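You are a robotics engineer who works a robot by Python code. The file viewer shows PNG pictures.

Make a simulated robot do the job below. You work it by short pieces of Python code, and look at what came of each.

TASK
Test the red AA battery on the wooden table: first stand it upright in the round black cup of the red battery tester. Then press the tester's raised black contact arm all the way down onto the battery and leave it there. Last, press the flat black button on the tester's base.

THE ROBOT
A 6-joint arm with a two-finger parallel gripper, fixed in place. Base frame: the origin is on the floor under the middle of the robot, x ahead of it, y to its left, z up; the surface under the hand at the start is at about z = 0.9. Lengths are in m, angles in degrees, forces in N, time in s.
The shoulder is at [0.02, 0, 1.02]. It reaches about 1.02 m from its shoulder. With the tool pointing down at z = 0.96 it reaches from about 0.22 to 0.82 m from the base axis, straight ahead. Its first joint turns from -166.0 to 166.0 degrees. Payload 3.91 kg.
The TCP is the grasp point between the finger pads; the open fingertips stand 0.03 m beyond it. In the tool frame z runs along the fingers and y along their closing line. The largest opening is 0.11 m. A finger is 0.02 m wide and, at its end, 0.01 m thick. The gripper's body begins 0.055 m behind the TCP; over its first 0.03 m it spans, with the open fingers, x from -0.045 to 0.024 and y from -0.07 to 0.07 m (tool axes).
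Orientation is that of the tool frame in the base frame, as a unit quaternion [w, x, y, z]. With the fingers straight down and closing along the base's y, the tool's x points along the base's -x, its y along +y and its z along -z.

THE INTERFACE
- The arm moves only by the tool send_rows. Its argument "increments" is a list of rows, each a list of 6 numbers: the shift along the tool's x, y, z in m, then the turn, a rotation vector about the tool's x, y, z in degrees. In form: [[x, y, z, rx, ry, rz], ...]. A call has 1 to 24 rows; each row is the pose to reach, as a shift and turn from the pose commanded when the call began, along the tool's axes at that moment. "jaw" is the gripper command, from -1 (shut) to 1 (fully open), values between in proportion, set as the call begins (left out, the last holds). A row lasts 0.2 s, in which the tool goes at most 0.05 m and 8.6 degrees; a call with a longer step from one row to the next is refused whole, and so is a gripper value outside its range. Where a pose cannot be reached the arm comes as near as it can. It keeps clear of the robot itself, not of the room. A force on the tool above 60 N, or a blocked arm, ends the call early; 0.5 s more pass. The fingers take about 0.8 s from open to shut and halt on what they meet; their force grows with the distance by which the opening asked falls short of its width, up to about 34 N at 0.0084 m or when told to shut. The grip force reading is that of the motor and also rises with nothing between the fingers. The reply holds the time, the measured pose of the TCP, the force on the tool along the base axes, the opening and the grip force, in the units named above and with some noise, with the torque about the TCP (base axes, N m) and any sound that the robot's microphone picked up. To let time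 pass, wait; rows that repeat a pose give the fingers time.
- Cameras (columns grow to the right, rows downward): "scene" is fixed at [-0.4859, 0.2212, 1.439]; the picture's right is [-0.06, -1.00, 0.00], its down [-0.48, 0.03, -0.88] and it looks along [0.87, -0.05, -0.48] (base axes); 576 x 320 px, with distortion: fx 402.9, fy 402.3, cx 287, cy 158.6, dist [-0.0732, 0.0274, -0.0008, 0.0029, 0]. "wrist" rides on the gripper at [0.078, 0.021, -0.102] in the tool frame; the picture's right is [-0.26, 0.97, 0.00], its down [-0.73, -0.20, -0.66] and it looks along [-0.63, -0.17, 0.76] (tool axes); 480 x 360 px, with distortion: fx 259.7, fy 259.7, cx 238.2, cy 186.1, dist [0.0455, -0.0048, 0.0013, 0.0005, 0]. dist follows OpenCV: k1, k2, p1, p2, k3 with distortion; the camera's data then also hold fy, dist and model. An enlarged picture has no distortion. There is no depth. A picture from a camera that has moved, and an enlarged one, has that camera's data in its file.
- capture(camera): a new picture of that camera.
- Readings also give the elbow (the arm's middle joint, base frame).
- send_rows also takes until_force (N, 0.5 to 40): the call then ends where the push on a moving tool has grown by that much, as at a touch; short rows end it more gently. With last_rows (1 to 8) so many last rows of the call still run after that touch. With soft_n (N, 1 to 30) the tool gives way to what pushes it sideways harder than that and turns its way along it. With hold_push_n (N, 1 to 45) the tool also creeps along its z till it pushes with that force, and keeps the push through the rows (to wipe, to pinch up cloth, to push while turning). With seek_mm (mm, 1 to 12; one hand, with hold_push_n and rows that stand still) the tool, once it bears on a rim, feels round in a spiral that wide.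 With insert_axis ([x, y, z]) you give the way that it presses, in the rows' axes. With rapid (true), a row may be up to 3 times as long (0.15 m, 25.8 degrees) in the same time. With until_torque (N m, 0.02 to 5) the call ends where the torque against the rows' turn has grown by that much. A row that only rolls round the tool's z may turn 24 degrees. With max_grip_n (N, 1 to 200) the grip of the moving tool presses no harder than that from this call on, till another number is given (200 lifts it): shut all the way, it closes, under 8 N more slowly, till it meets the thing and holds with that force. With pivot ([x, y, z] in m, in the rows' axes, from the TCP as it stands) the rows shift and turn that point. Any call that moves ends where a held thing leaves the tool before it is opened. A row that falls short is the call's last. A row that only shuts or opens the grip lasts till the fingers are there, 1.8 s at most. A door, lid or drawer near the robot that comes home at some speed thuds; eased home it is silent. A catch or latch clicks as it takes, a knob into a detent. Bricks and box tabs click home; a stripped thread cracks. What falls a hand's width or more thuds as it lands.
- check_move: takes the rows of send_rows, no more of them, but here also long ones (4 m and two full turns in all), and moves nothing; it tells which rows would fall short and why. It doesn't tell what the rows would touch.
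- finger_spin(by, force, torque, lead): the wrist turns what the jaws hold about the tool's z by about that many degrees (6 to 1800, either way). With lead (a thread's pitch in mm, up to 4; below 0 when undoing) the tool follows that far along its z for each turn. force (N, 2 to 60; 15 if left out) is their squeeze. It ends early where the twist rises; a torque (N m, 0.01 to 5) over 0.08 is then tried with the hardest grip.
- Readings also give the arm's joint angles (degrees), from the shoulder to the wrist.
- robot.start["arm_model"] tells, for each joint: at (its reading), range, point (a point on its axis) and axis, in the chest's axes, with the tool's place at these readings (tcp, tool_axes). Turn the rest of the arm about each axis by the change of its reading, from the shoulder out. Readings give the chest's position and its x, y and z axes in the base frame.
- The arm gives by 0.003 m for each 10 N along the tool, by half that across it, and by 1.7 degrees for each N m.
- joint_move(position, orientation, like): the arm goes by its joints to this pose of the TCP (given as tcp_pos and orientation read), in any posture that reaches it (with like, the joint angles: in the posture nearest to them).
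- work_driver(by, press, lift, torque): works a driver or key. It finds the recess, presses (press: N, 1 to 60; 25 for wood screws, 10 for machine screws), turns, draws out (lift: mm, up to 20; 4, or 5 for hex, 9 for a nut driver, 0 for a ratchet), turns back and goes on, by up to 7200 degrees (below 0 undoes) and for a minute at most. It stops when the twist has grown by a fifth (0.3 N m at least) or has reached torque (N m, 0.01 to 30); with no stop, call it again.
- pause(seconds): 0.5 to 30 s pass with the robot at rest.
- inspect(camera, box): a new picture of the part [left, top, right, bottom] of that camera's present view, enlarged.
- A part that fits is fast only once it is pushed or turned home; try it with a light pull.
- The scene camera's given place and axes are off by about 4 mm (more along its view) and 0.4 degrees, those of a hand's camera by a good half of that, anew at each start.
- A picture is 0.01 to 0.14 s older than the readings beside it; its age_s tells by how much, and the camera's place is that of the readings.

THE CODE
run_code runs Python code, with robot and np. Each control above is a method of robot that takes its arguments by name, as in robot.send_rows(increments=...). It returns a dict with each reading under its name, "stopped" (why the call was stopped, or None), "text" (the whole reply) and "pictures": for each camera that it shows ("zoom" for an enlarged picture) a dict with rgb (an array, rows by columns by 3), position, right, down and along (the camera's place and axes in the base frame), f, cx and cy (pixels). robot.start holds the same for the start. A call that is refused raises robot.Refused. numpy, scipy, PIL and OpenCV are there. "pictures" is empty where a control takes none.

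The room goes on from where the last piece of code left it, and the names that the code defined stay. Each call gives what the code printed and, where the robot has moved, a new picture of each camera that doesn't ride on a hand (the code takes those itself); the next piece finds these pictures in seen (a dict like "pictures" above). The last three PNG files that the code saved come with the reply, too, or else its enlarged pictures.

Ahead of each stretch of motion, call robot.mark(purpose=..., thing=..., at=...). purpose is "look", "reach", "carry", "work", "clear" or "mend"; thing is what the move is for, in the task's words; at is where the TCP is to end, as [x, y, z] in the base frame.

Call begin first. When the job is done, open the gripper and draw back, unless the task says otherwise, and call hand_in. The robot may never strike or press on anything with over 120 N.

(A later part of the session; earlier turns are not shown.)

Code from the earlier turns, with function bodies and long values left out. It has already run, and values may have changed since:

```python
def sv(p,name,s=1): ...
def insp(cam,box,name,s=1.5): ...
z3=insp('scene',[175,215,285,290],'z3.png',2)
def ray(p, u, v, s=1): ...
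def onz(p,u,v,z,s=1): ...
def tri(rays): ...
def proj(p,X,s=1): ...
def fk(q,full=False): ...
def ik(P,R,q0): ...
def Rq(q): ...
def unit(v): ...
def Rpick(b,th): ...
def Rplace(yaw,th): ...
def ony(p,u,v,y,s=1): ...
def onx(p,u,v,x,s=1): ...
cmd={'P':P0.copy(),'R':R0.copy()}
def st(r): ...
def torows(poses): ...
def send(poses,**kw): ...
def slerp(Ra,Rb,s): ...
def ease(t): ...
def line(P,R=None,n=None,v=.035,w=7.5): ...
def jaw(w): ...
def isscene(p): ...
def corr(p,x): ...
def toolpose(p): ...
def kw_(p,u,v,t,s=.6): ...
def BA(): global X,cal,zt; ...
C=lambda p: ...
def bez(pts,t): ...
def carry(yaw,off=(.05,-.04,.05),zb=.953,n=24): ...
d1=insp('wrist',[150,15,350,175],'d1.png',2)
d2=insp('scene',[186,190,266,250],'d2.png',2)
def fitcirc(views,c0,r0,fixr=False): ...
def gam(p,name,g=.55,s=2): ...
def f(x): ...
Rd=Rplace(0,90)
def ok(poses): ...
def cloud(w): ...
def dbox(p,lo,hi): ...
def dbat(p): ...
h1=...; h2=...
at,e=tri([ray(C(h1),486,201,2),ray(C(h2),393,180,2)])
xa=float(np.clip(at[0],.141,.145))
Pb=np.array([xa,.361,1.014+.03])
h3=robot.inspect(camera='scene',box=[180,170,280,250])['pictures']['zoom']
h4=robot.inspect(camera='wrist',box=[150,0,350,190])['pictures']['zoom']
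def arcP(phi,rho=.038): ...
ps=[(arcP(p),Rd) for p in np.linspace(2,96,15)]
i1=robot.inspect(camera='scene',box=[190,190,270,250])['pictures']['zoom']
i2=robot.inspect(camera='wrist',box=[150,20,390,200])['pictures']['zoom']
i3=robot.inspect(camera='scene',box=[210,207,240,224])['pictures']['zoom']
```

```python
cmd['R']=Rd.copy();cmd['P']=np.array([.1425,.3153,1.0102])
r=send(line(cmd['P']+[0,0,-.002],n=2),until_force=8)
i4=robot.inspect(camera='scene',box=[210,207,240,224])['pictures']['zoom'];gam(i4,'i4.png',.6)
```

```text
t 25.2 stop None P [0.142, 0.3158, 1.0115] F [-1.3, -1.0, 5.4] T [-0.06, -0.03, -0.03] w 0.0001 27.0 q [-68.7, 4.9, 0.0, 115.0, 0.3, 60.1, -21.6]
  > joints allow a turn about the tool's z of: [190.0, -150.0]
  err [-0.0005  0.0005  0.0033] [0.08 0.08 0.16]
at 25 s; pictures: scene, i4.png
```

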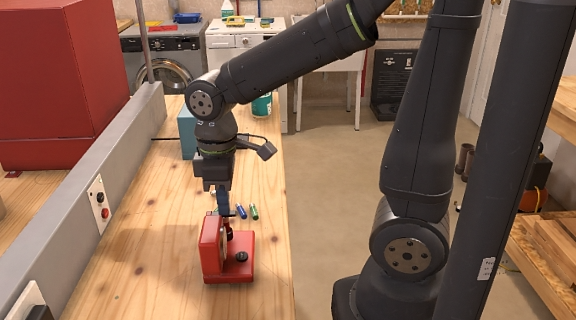

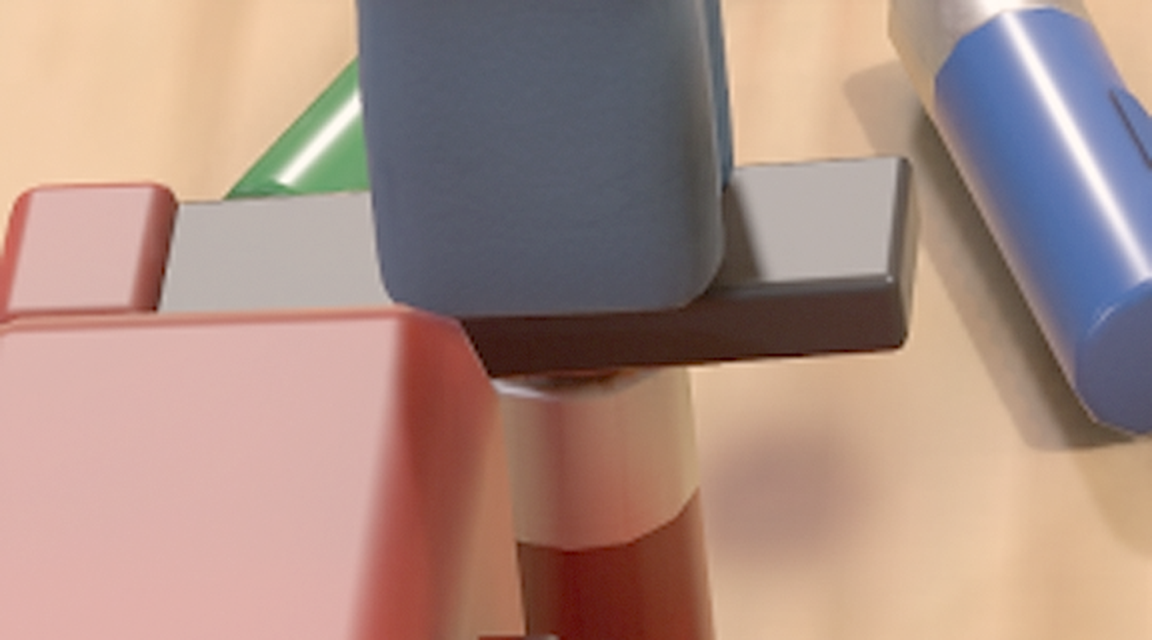

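```python
Pa2=cmd['P'].copy();Pe=np.array([.082,.2825,.937+.03]);n=10
ps=[(bez([Pa2,Pa2+[0,0,.04],[.115,.275,1.045],[.082,.278,1.035],Pe],ease(i/n)),Rd) for i in range(1,n+1)]
D=np.array([[dbox(P+cloud(0)@R.T,[.037,.307,.92],[.12,.35,.993]),dbox(P+cloud(0)@R.T,[.135,.292,.97],[.15,.35,.982])] for P,R in ps]);print(D.T)
t=ok(ps);print(t)
if t.startswith('every') and D[:,0].min()>.008 and D[1:,1].min()>.008:
    robot.mark(purpose='reach',thing='flat black button',at=list(map(float,Pe)))
    r=send(ps)
    j1=robot.inspect(camera='scene',box=[185,205,285,285])['pictures']['zoom'];gam(j1,'j1.png',.7)
    j2=robot.capture(camera='wrist')['pictures']['wrist'];gam(j2,'j2.png',.7)
    j3=robot.inspect(camera='scene',box=[210,207,240,224])['pictures']['zoom'];gam(j3,'j3.png',.6)
```

```text
[[0.012  0.0099 0.0115 0.0147 0.0155 0.015  0.0163 0.0164 0.0155 0.0145]
 [0.0045 0.0141 0.0219 0.0257 0.0268 0.0287 0.0333 0.0356 0.0364 0.037 ]]
every row is in reach
t 27.7 stop None P [0.0812, 0.2812, 0.9666] F [0.1, 0.0, -0.1] T [-0.03, -0.03, -0.02] w 0.0001 26.2 q [-77.4, 2.8, 0.0, 125.0, 0.3, 52.2, -12.9]
  > joints allow a turn about the tool's z of: [180.0, -160.0]
  err [-0.0008 -0.0013 -0.0004] [0.24 0.08 0.16]
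at 28 s; pictures: scene, j1.png, j2.png, j3.png
```

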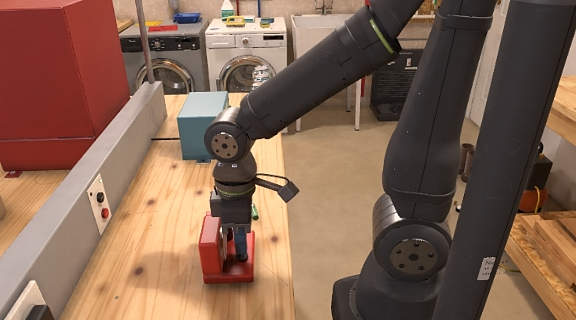

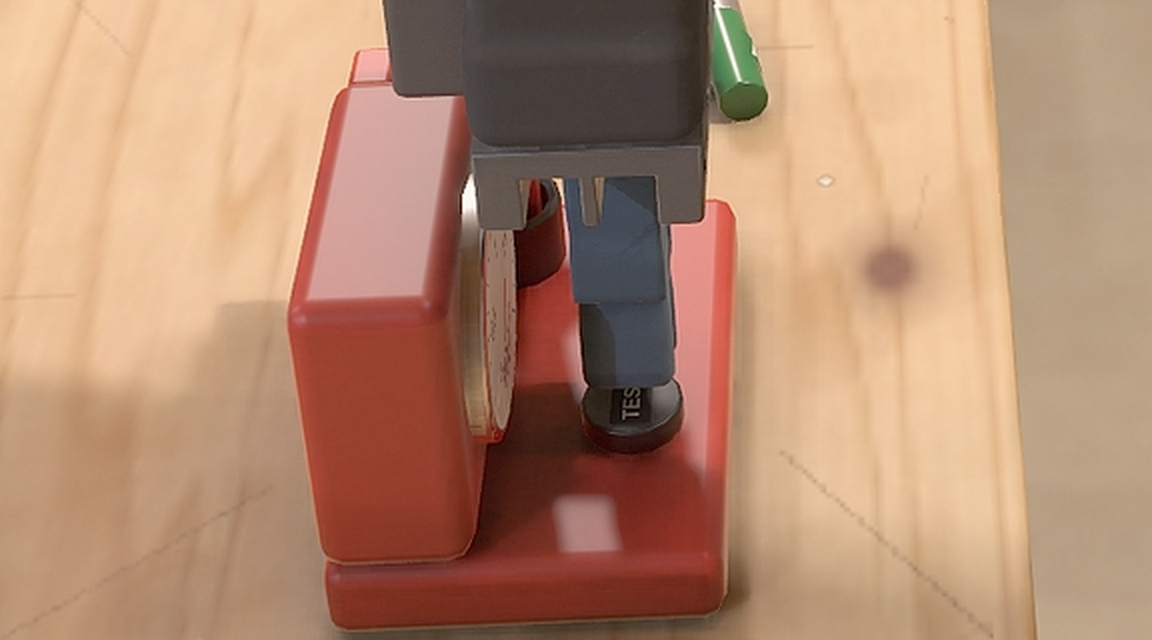

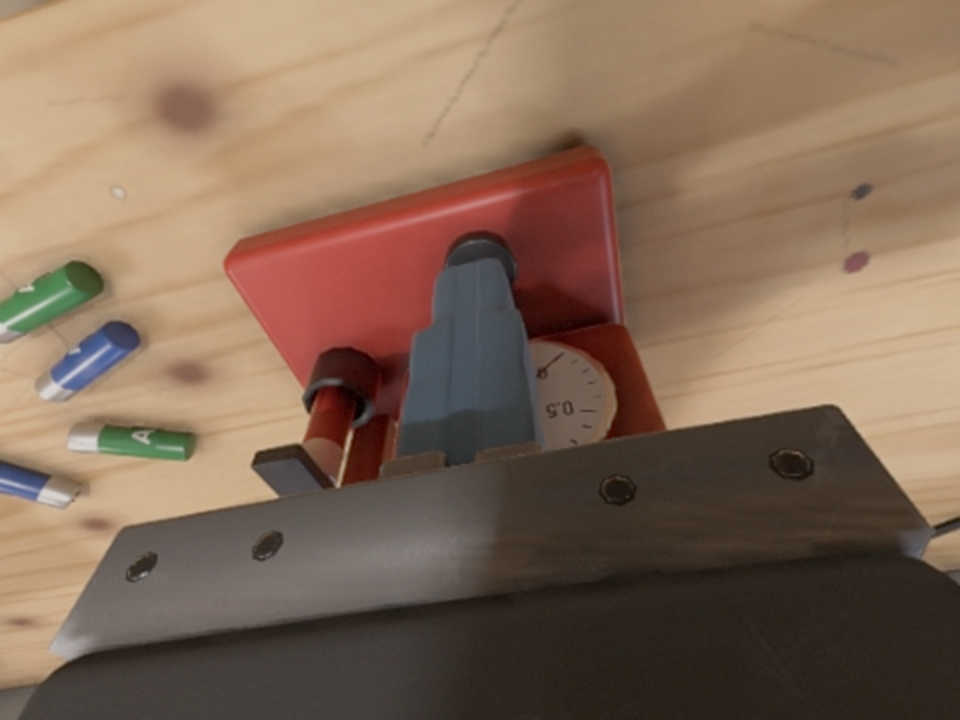

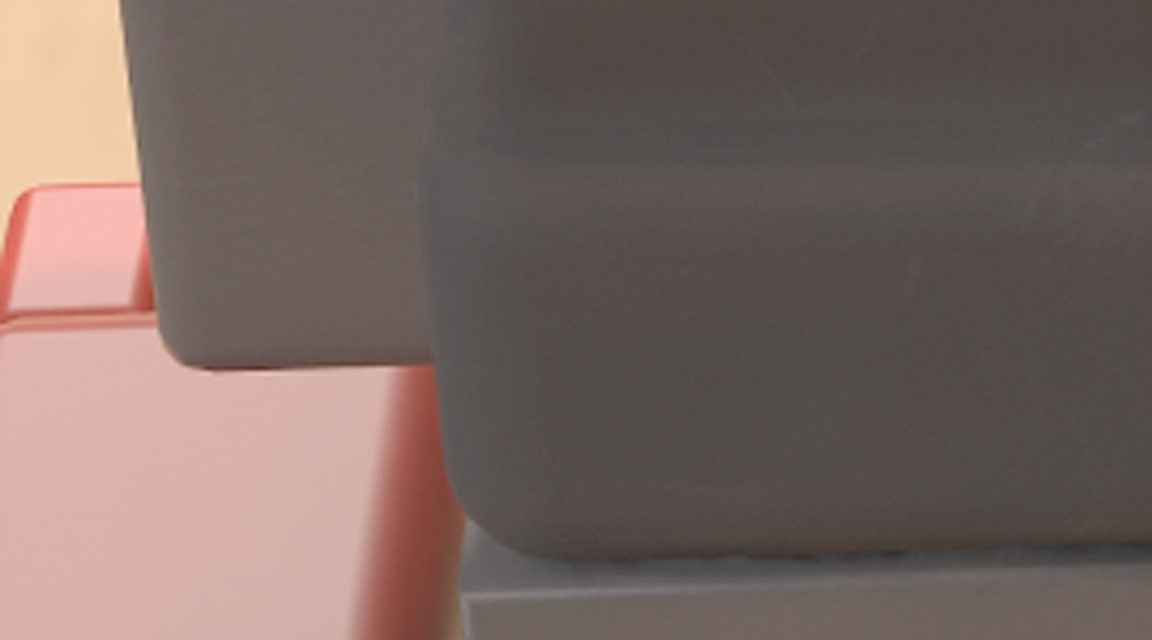

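```python
uv=proj(C(j2),[[.149,.294,.981],[.135,.294,.981]],2);print(uv)
if np.abs(uv-np.array([[252,464],[296,454]])).max()<14:
    robot.mark(purpose='work',thing='flat black button',at=[.082,.283,.954])
    r=send(line([.0822,.283,.949],n=6),until_force=9)
    k1=robot.inspect(camera='scene',box=[200,222,270,272])['pictures']['zoom'];gam(k1,'k1.png',.7)
    k2=robot.inspect(camera='wrist',box=[110,70,350,250])['pictures']['zoom'];gam(k2,'k2.png',.7)
```

```text
[[246.4115 472.8938]
 [294.2306 463.7756]]
t 29.5 stop stopped in row 6: the force on the tool changed by as much as was asked; the commanded pose now lies on the row's line, as far along as the tool got P [0.0811, 0.2832, 0.9543] F [-0.4, 0.0, 2.1] T [-0.02, -0.04, 0.0] w 0.0001 27.1 q [-77.6, 4.6, 0.0, 125.7, 0.3, 49.6, -12.8]
  > joints allow a turn about the tool's z of: [180.0, -160.0]
  > heard: click
  > stopped in row 6: the force on the tool changed by as much as was asked; the commanded pose now lies on the row's line, as far along as the tool got
  err [-0.0011  0.0002  0.0053] [0.08 0.08 0.16]
at 30 s; pictures: scene, k1.png, k2.png
```

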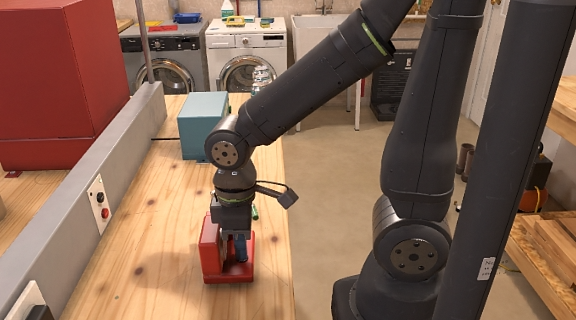

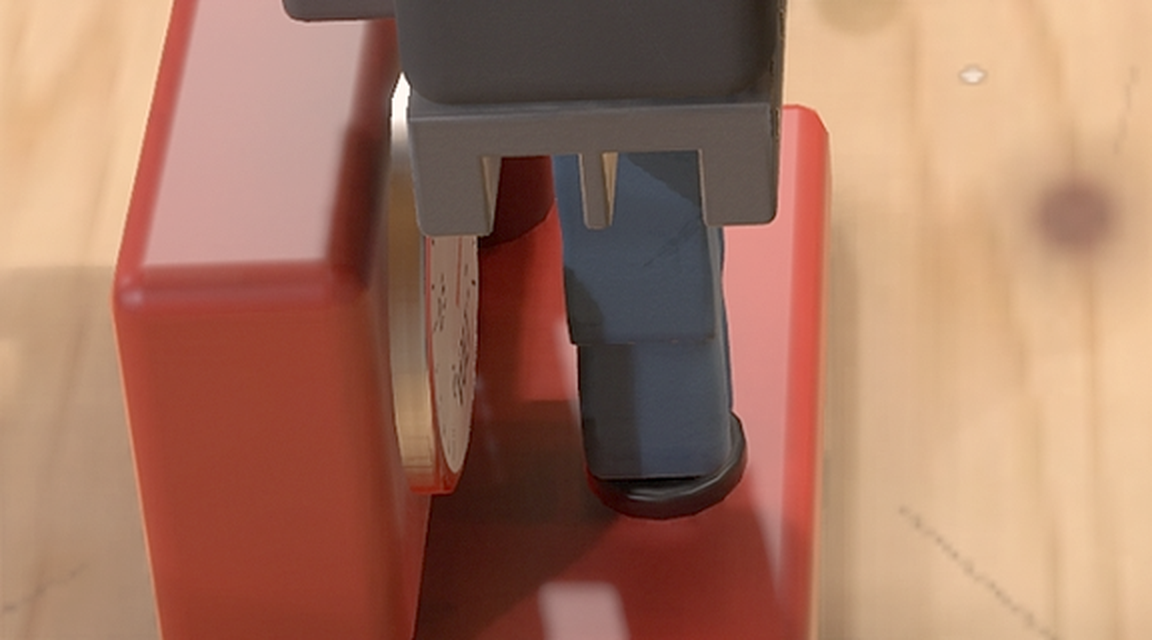

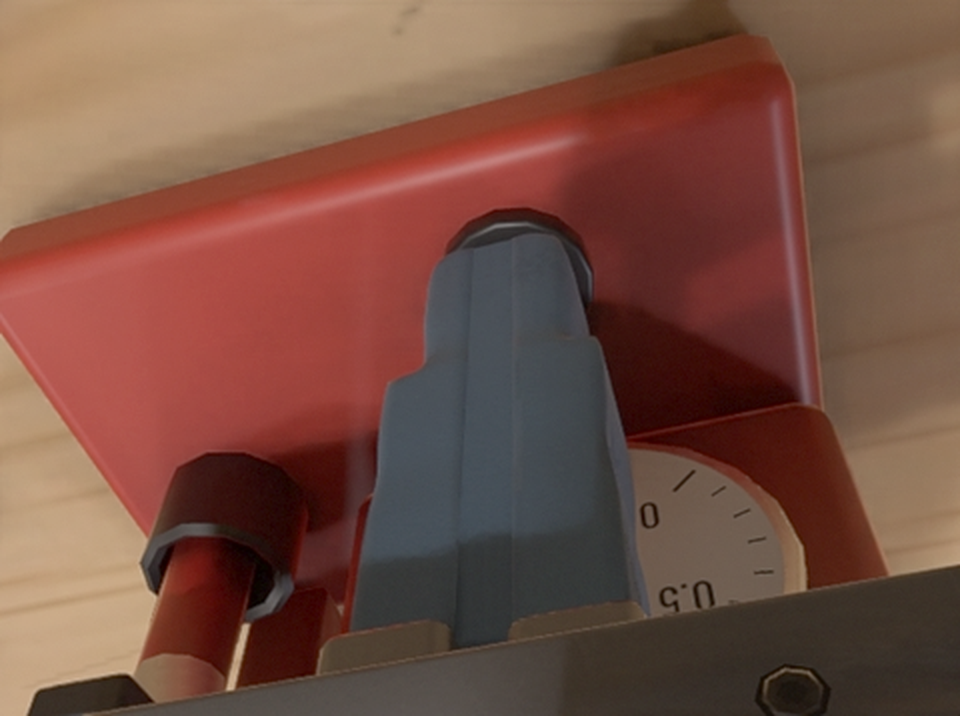

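```python
cmd['R']=Rd.copy()
Pf=np.array([.12,.295,1.12]);Pm=np.array([.086,.281,1.04])
print(ok([(Pm,Rd),(Pf,Rd)]))
robot.mark(purpose='clear',thing='flat black button',at=list(map(float,Pf)))
r=send(line(Pm,n=4))
r=send(line(Pf,n=4),jaw=1)
l1=robot.inspect(camera='scene',box=[180,175,290,290])['pictures']['zoom'];gam(l1,'l1.png',.8)
l2=robot.inspect(camera='wrist',box=[140,0,380,150])['pictures']['zoom'];gam(l2,'l2.png',.7)
l3=robot.inspect(camera='scene',box=[210,207,240,224])['pictures']['zoom'];gam(l3,'l3.png',.6)
```

```text
every row is in reach
t 30.7 stop None P [0.0856, 0.2808, 1.0384] F [0.1, -0.6, -0.2] T [0.0, 0.0, 0.01] w 0.0001 26.5 q [-76.5, -4.8, 0.0, 119.1, 0.3, 65.6, -13.8]
  > joints allow a turn about the tool's z of: [180.0, -150.0]
  err [-0.0004 -0.0002 -0.0016] [0.24 0.08 0.16]
t 32.0 stop None P [0.1193, 0.2944, 1.1179] F [0.7, 0.3, 0.3] T [-0.02, 0.04, 0.01] w 0.1098 0.0 q [-71.3, -5.9, 0.0, 107.8, -0.1, 78.4, -18.9]
  > joints allow a turn about the tool's z of: [190.0, -150.0]
  err [-0.0007 -0.0006 -0.0021] [-0.24  0.08  0.24]
at 32 s; pictures: scene, l1.png, l2.png, l3.png
```

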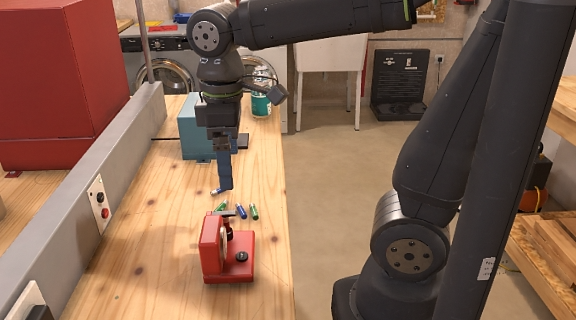

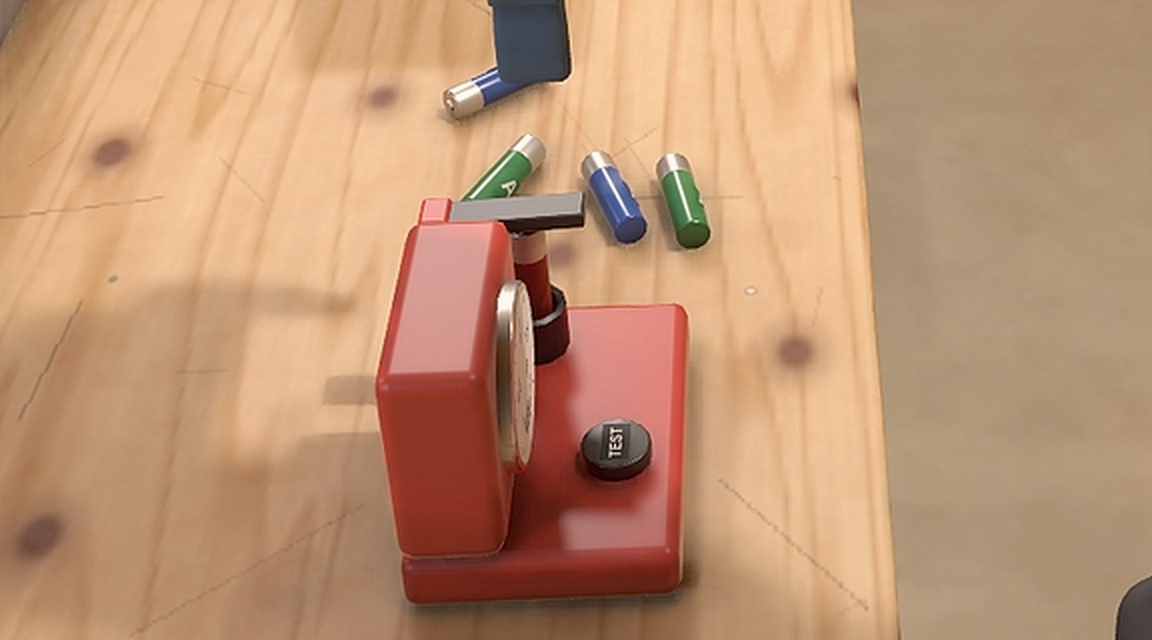

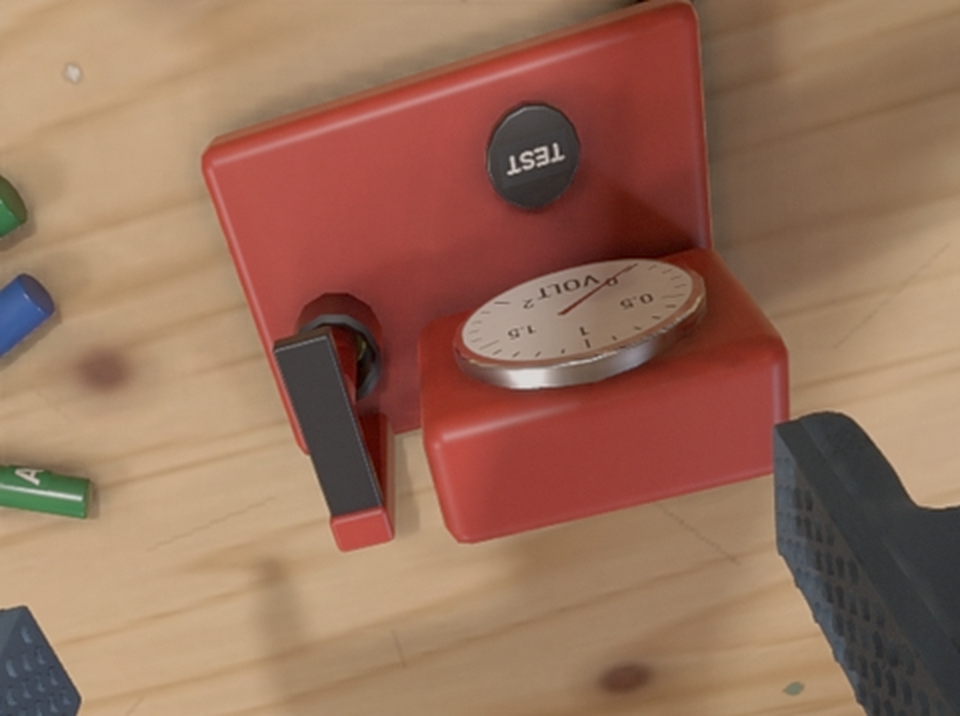

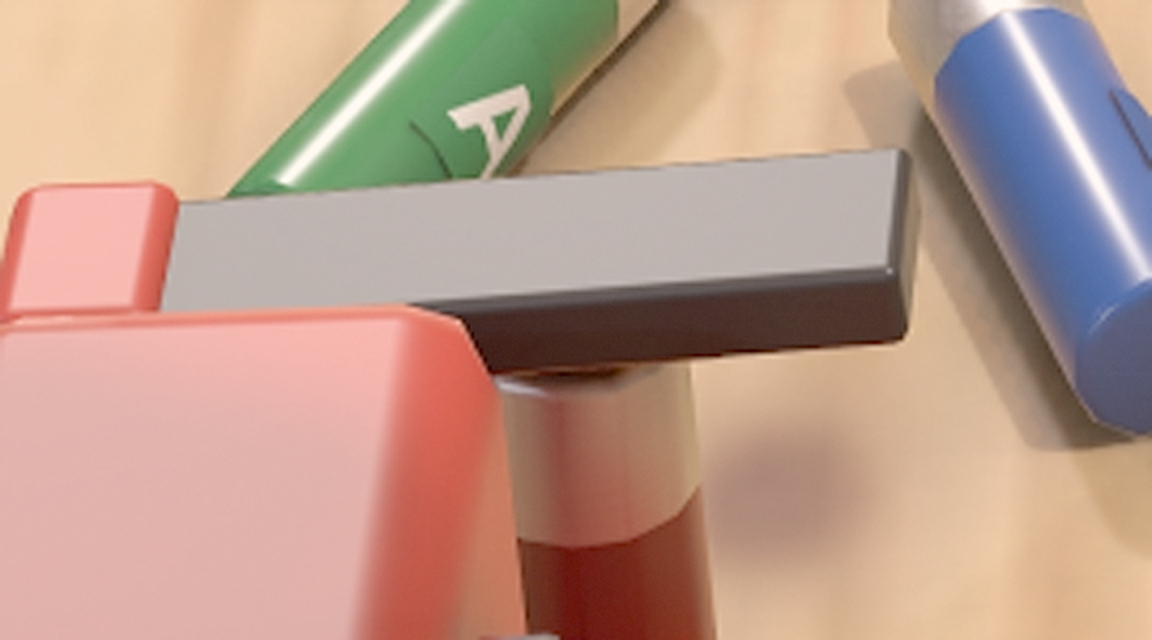

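Request:
hand_in()

```text
Handed in.
```

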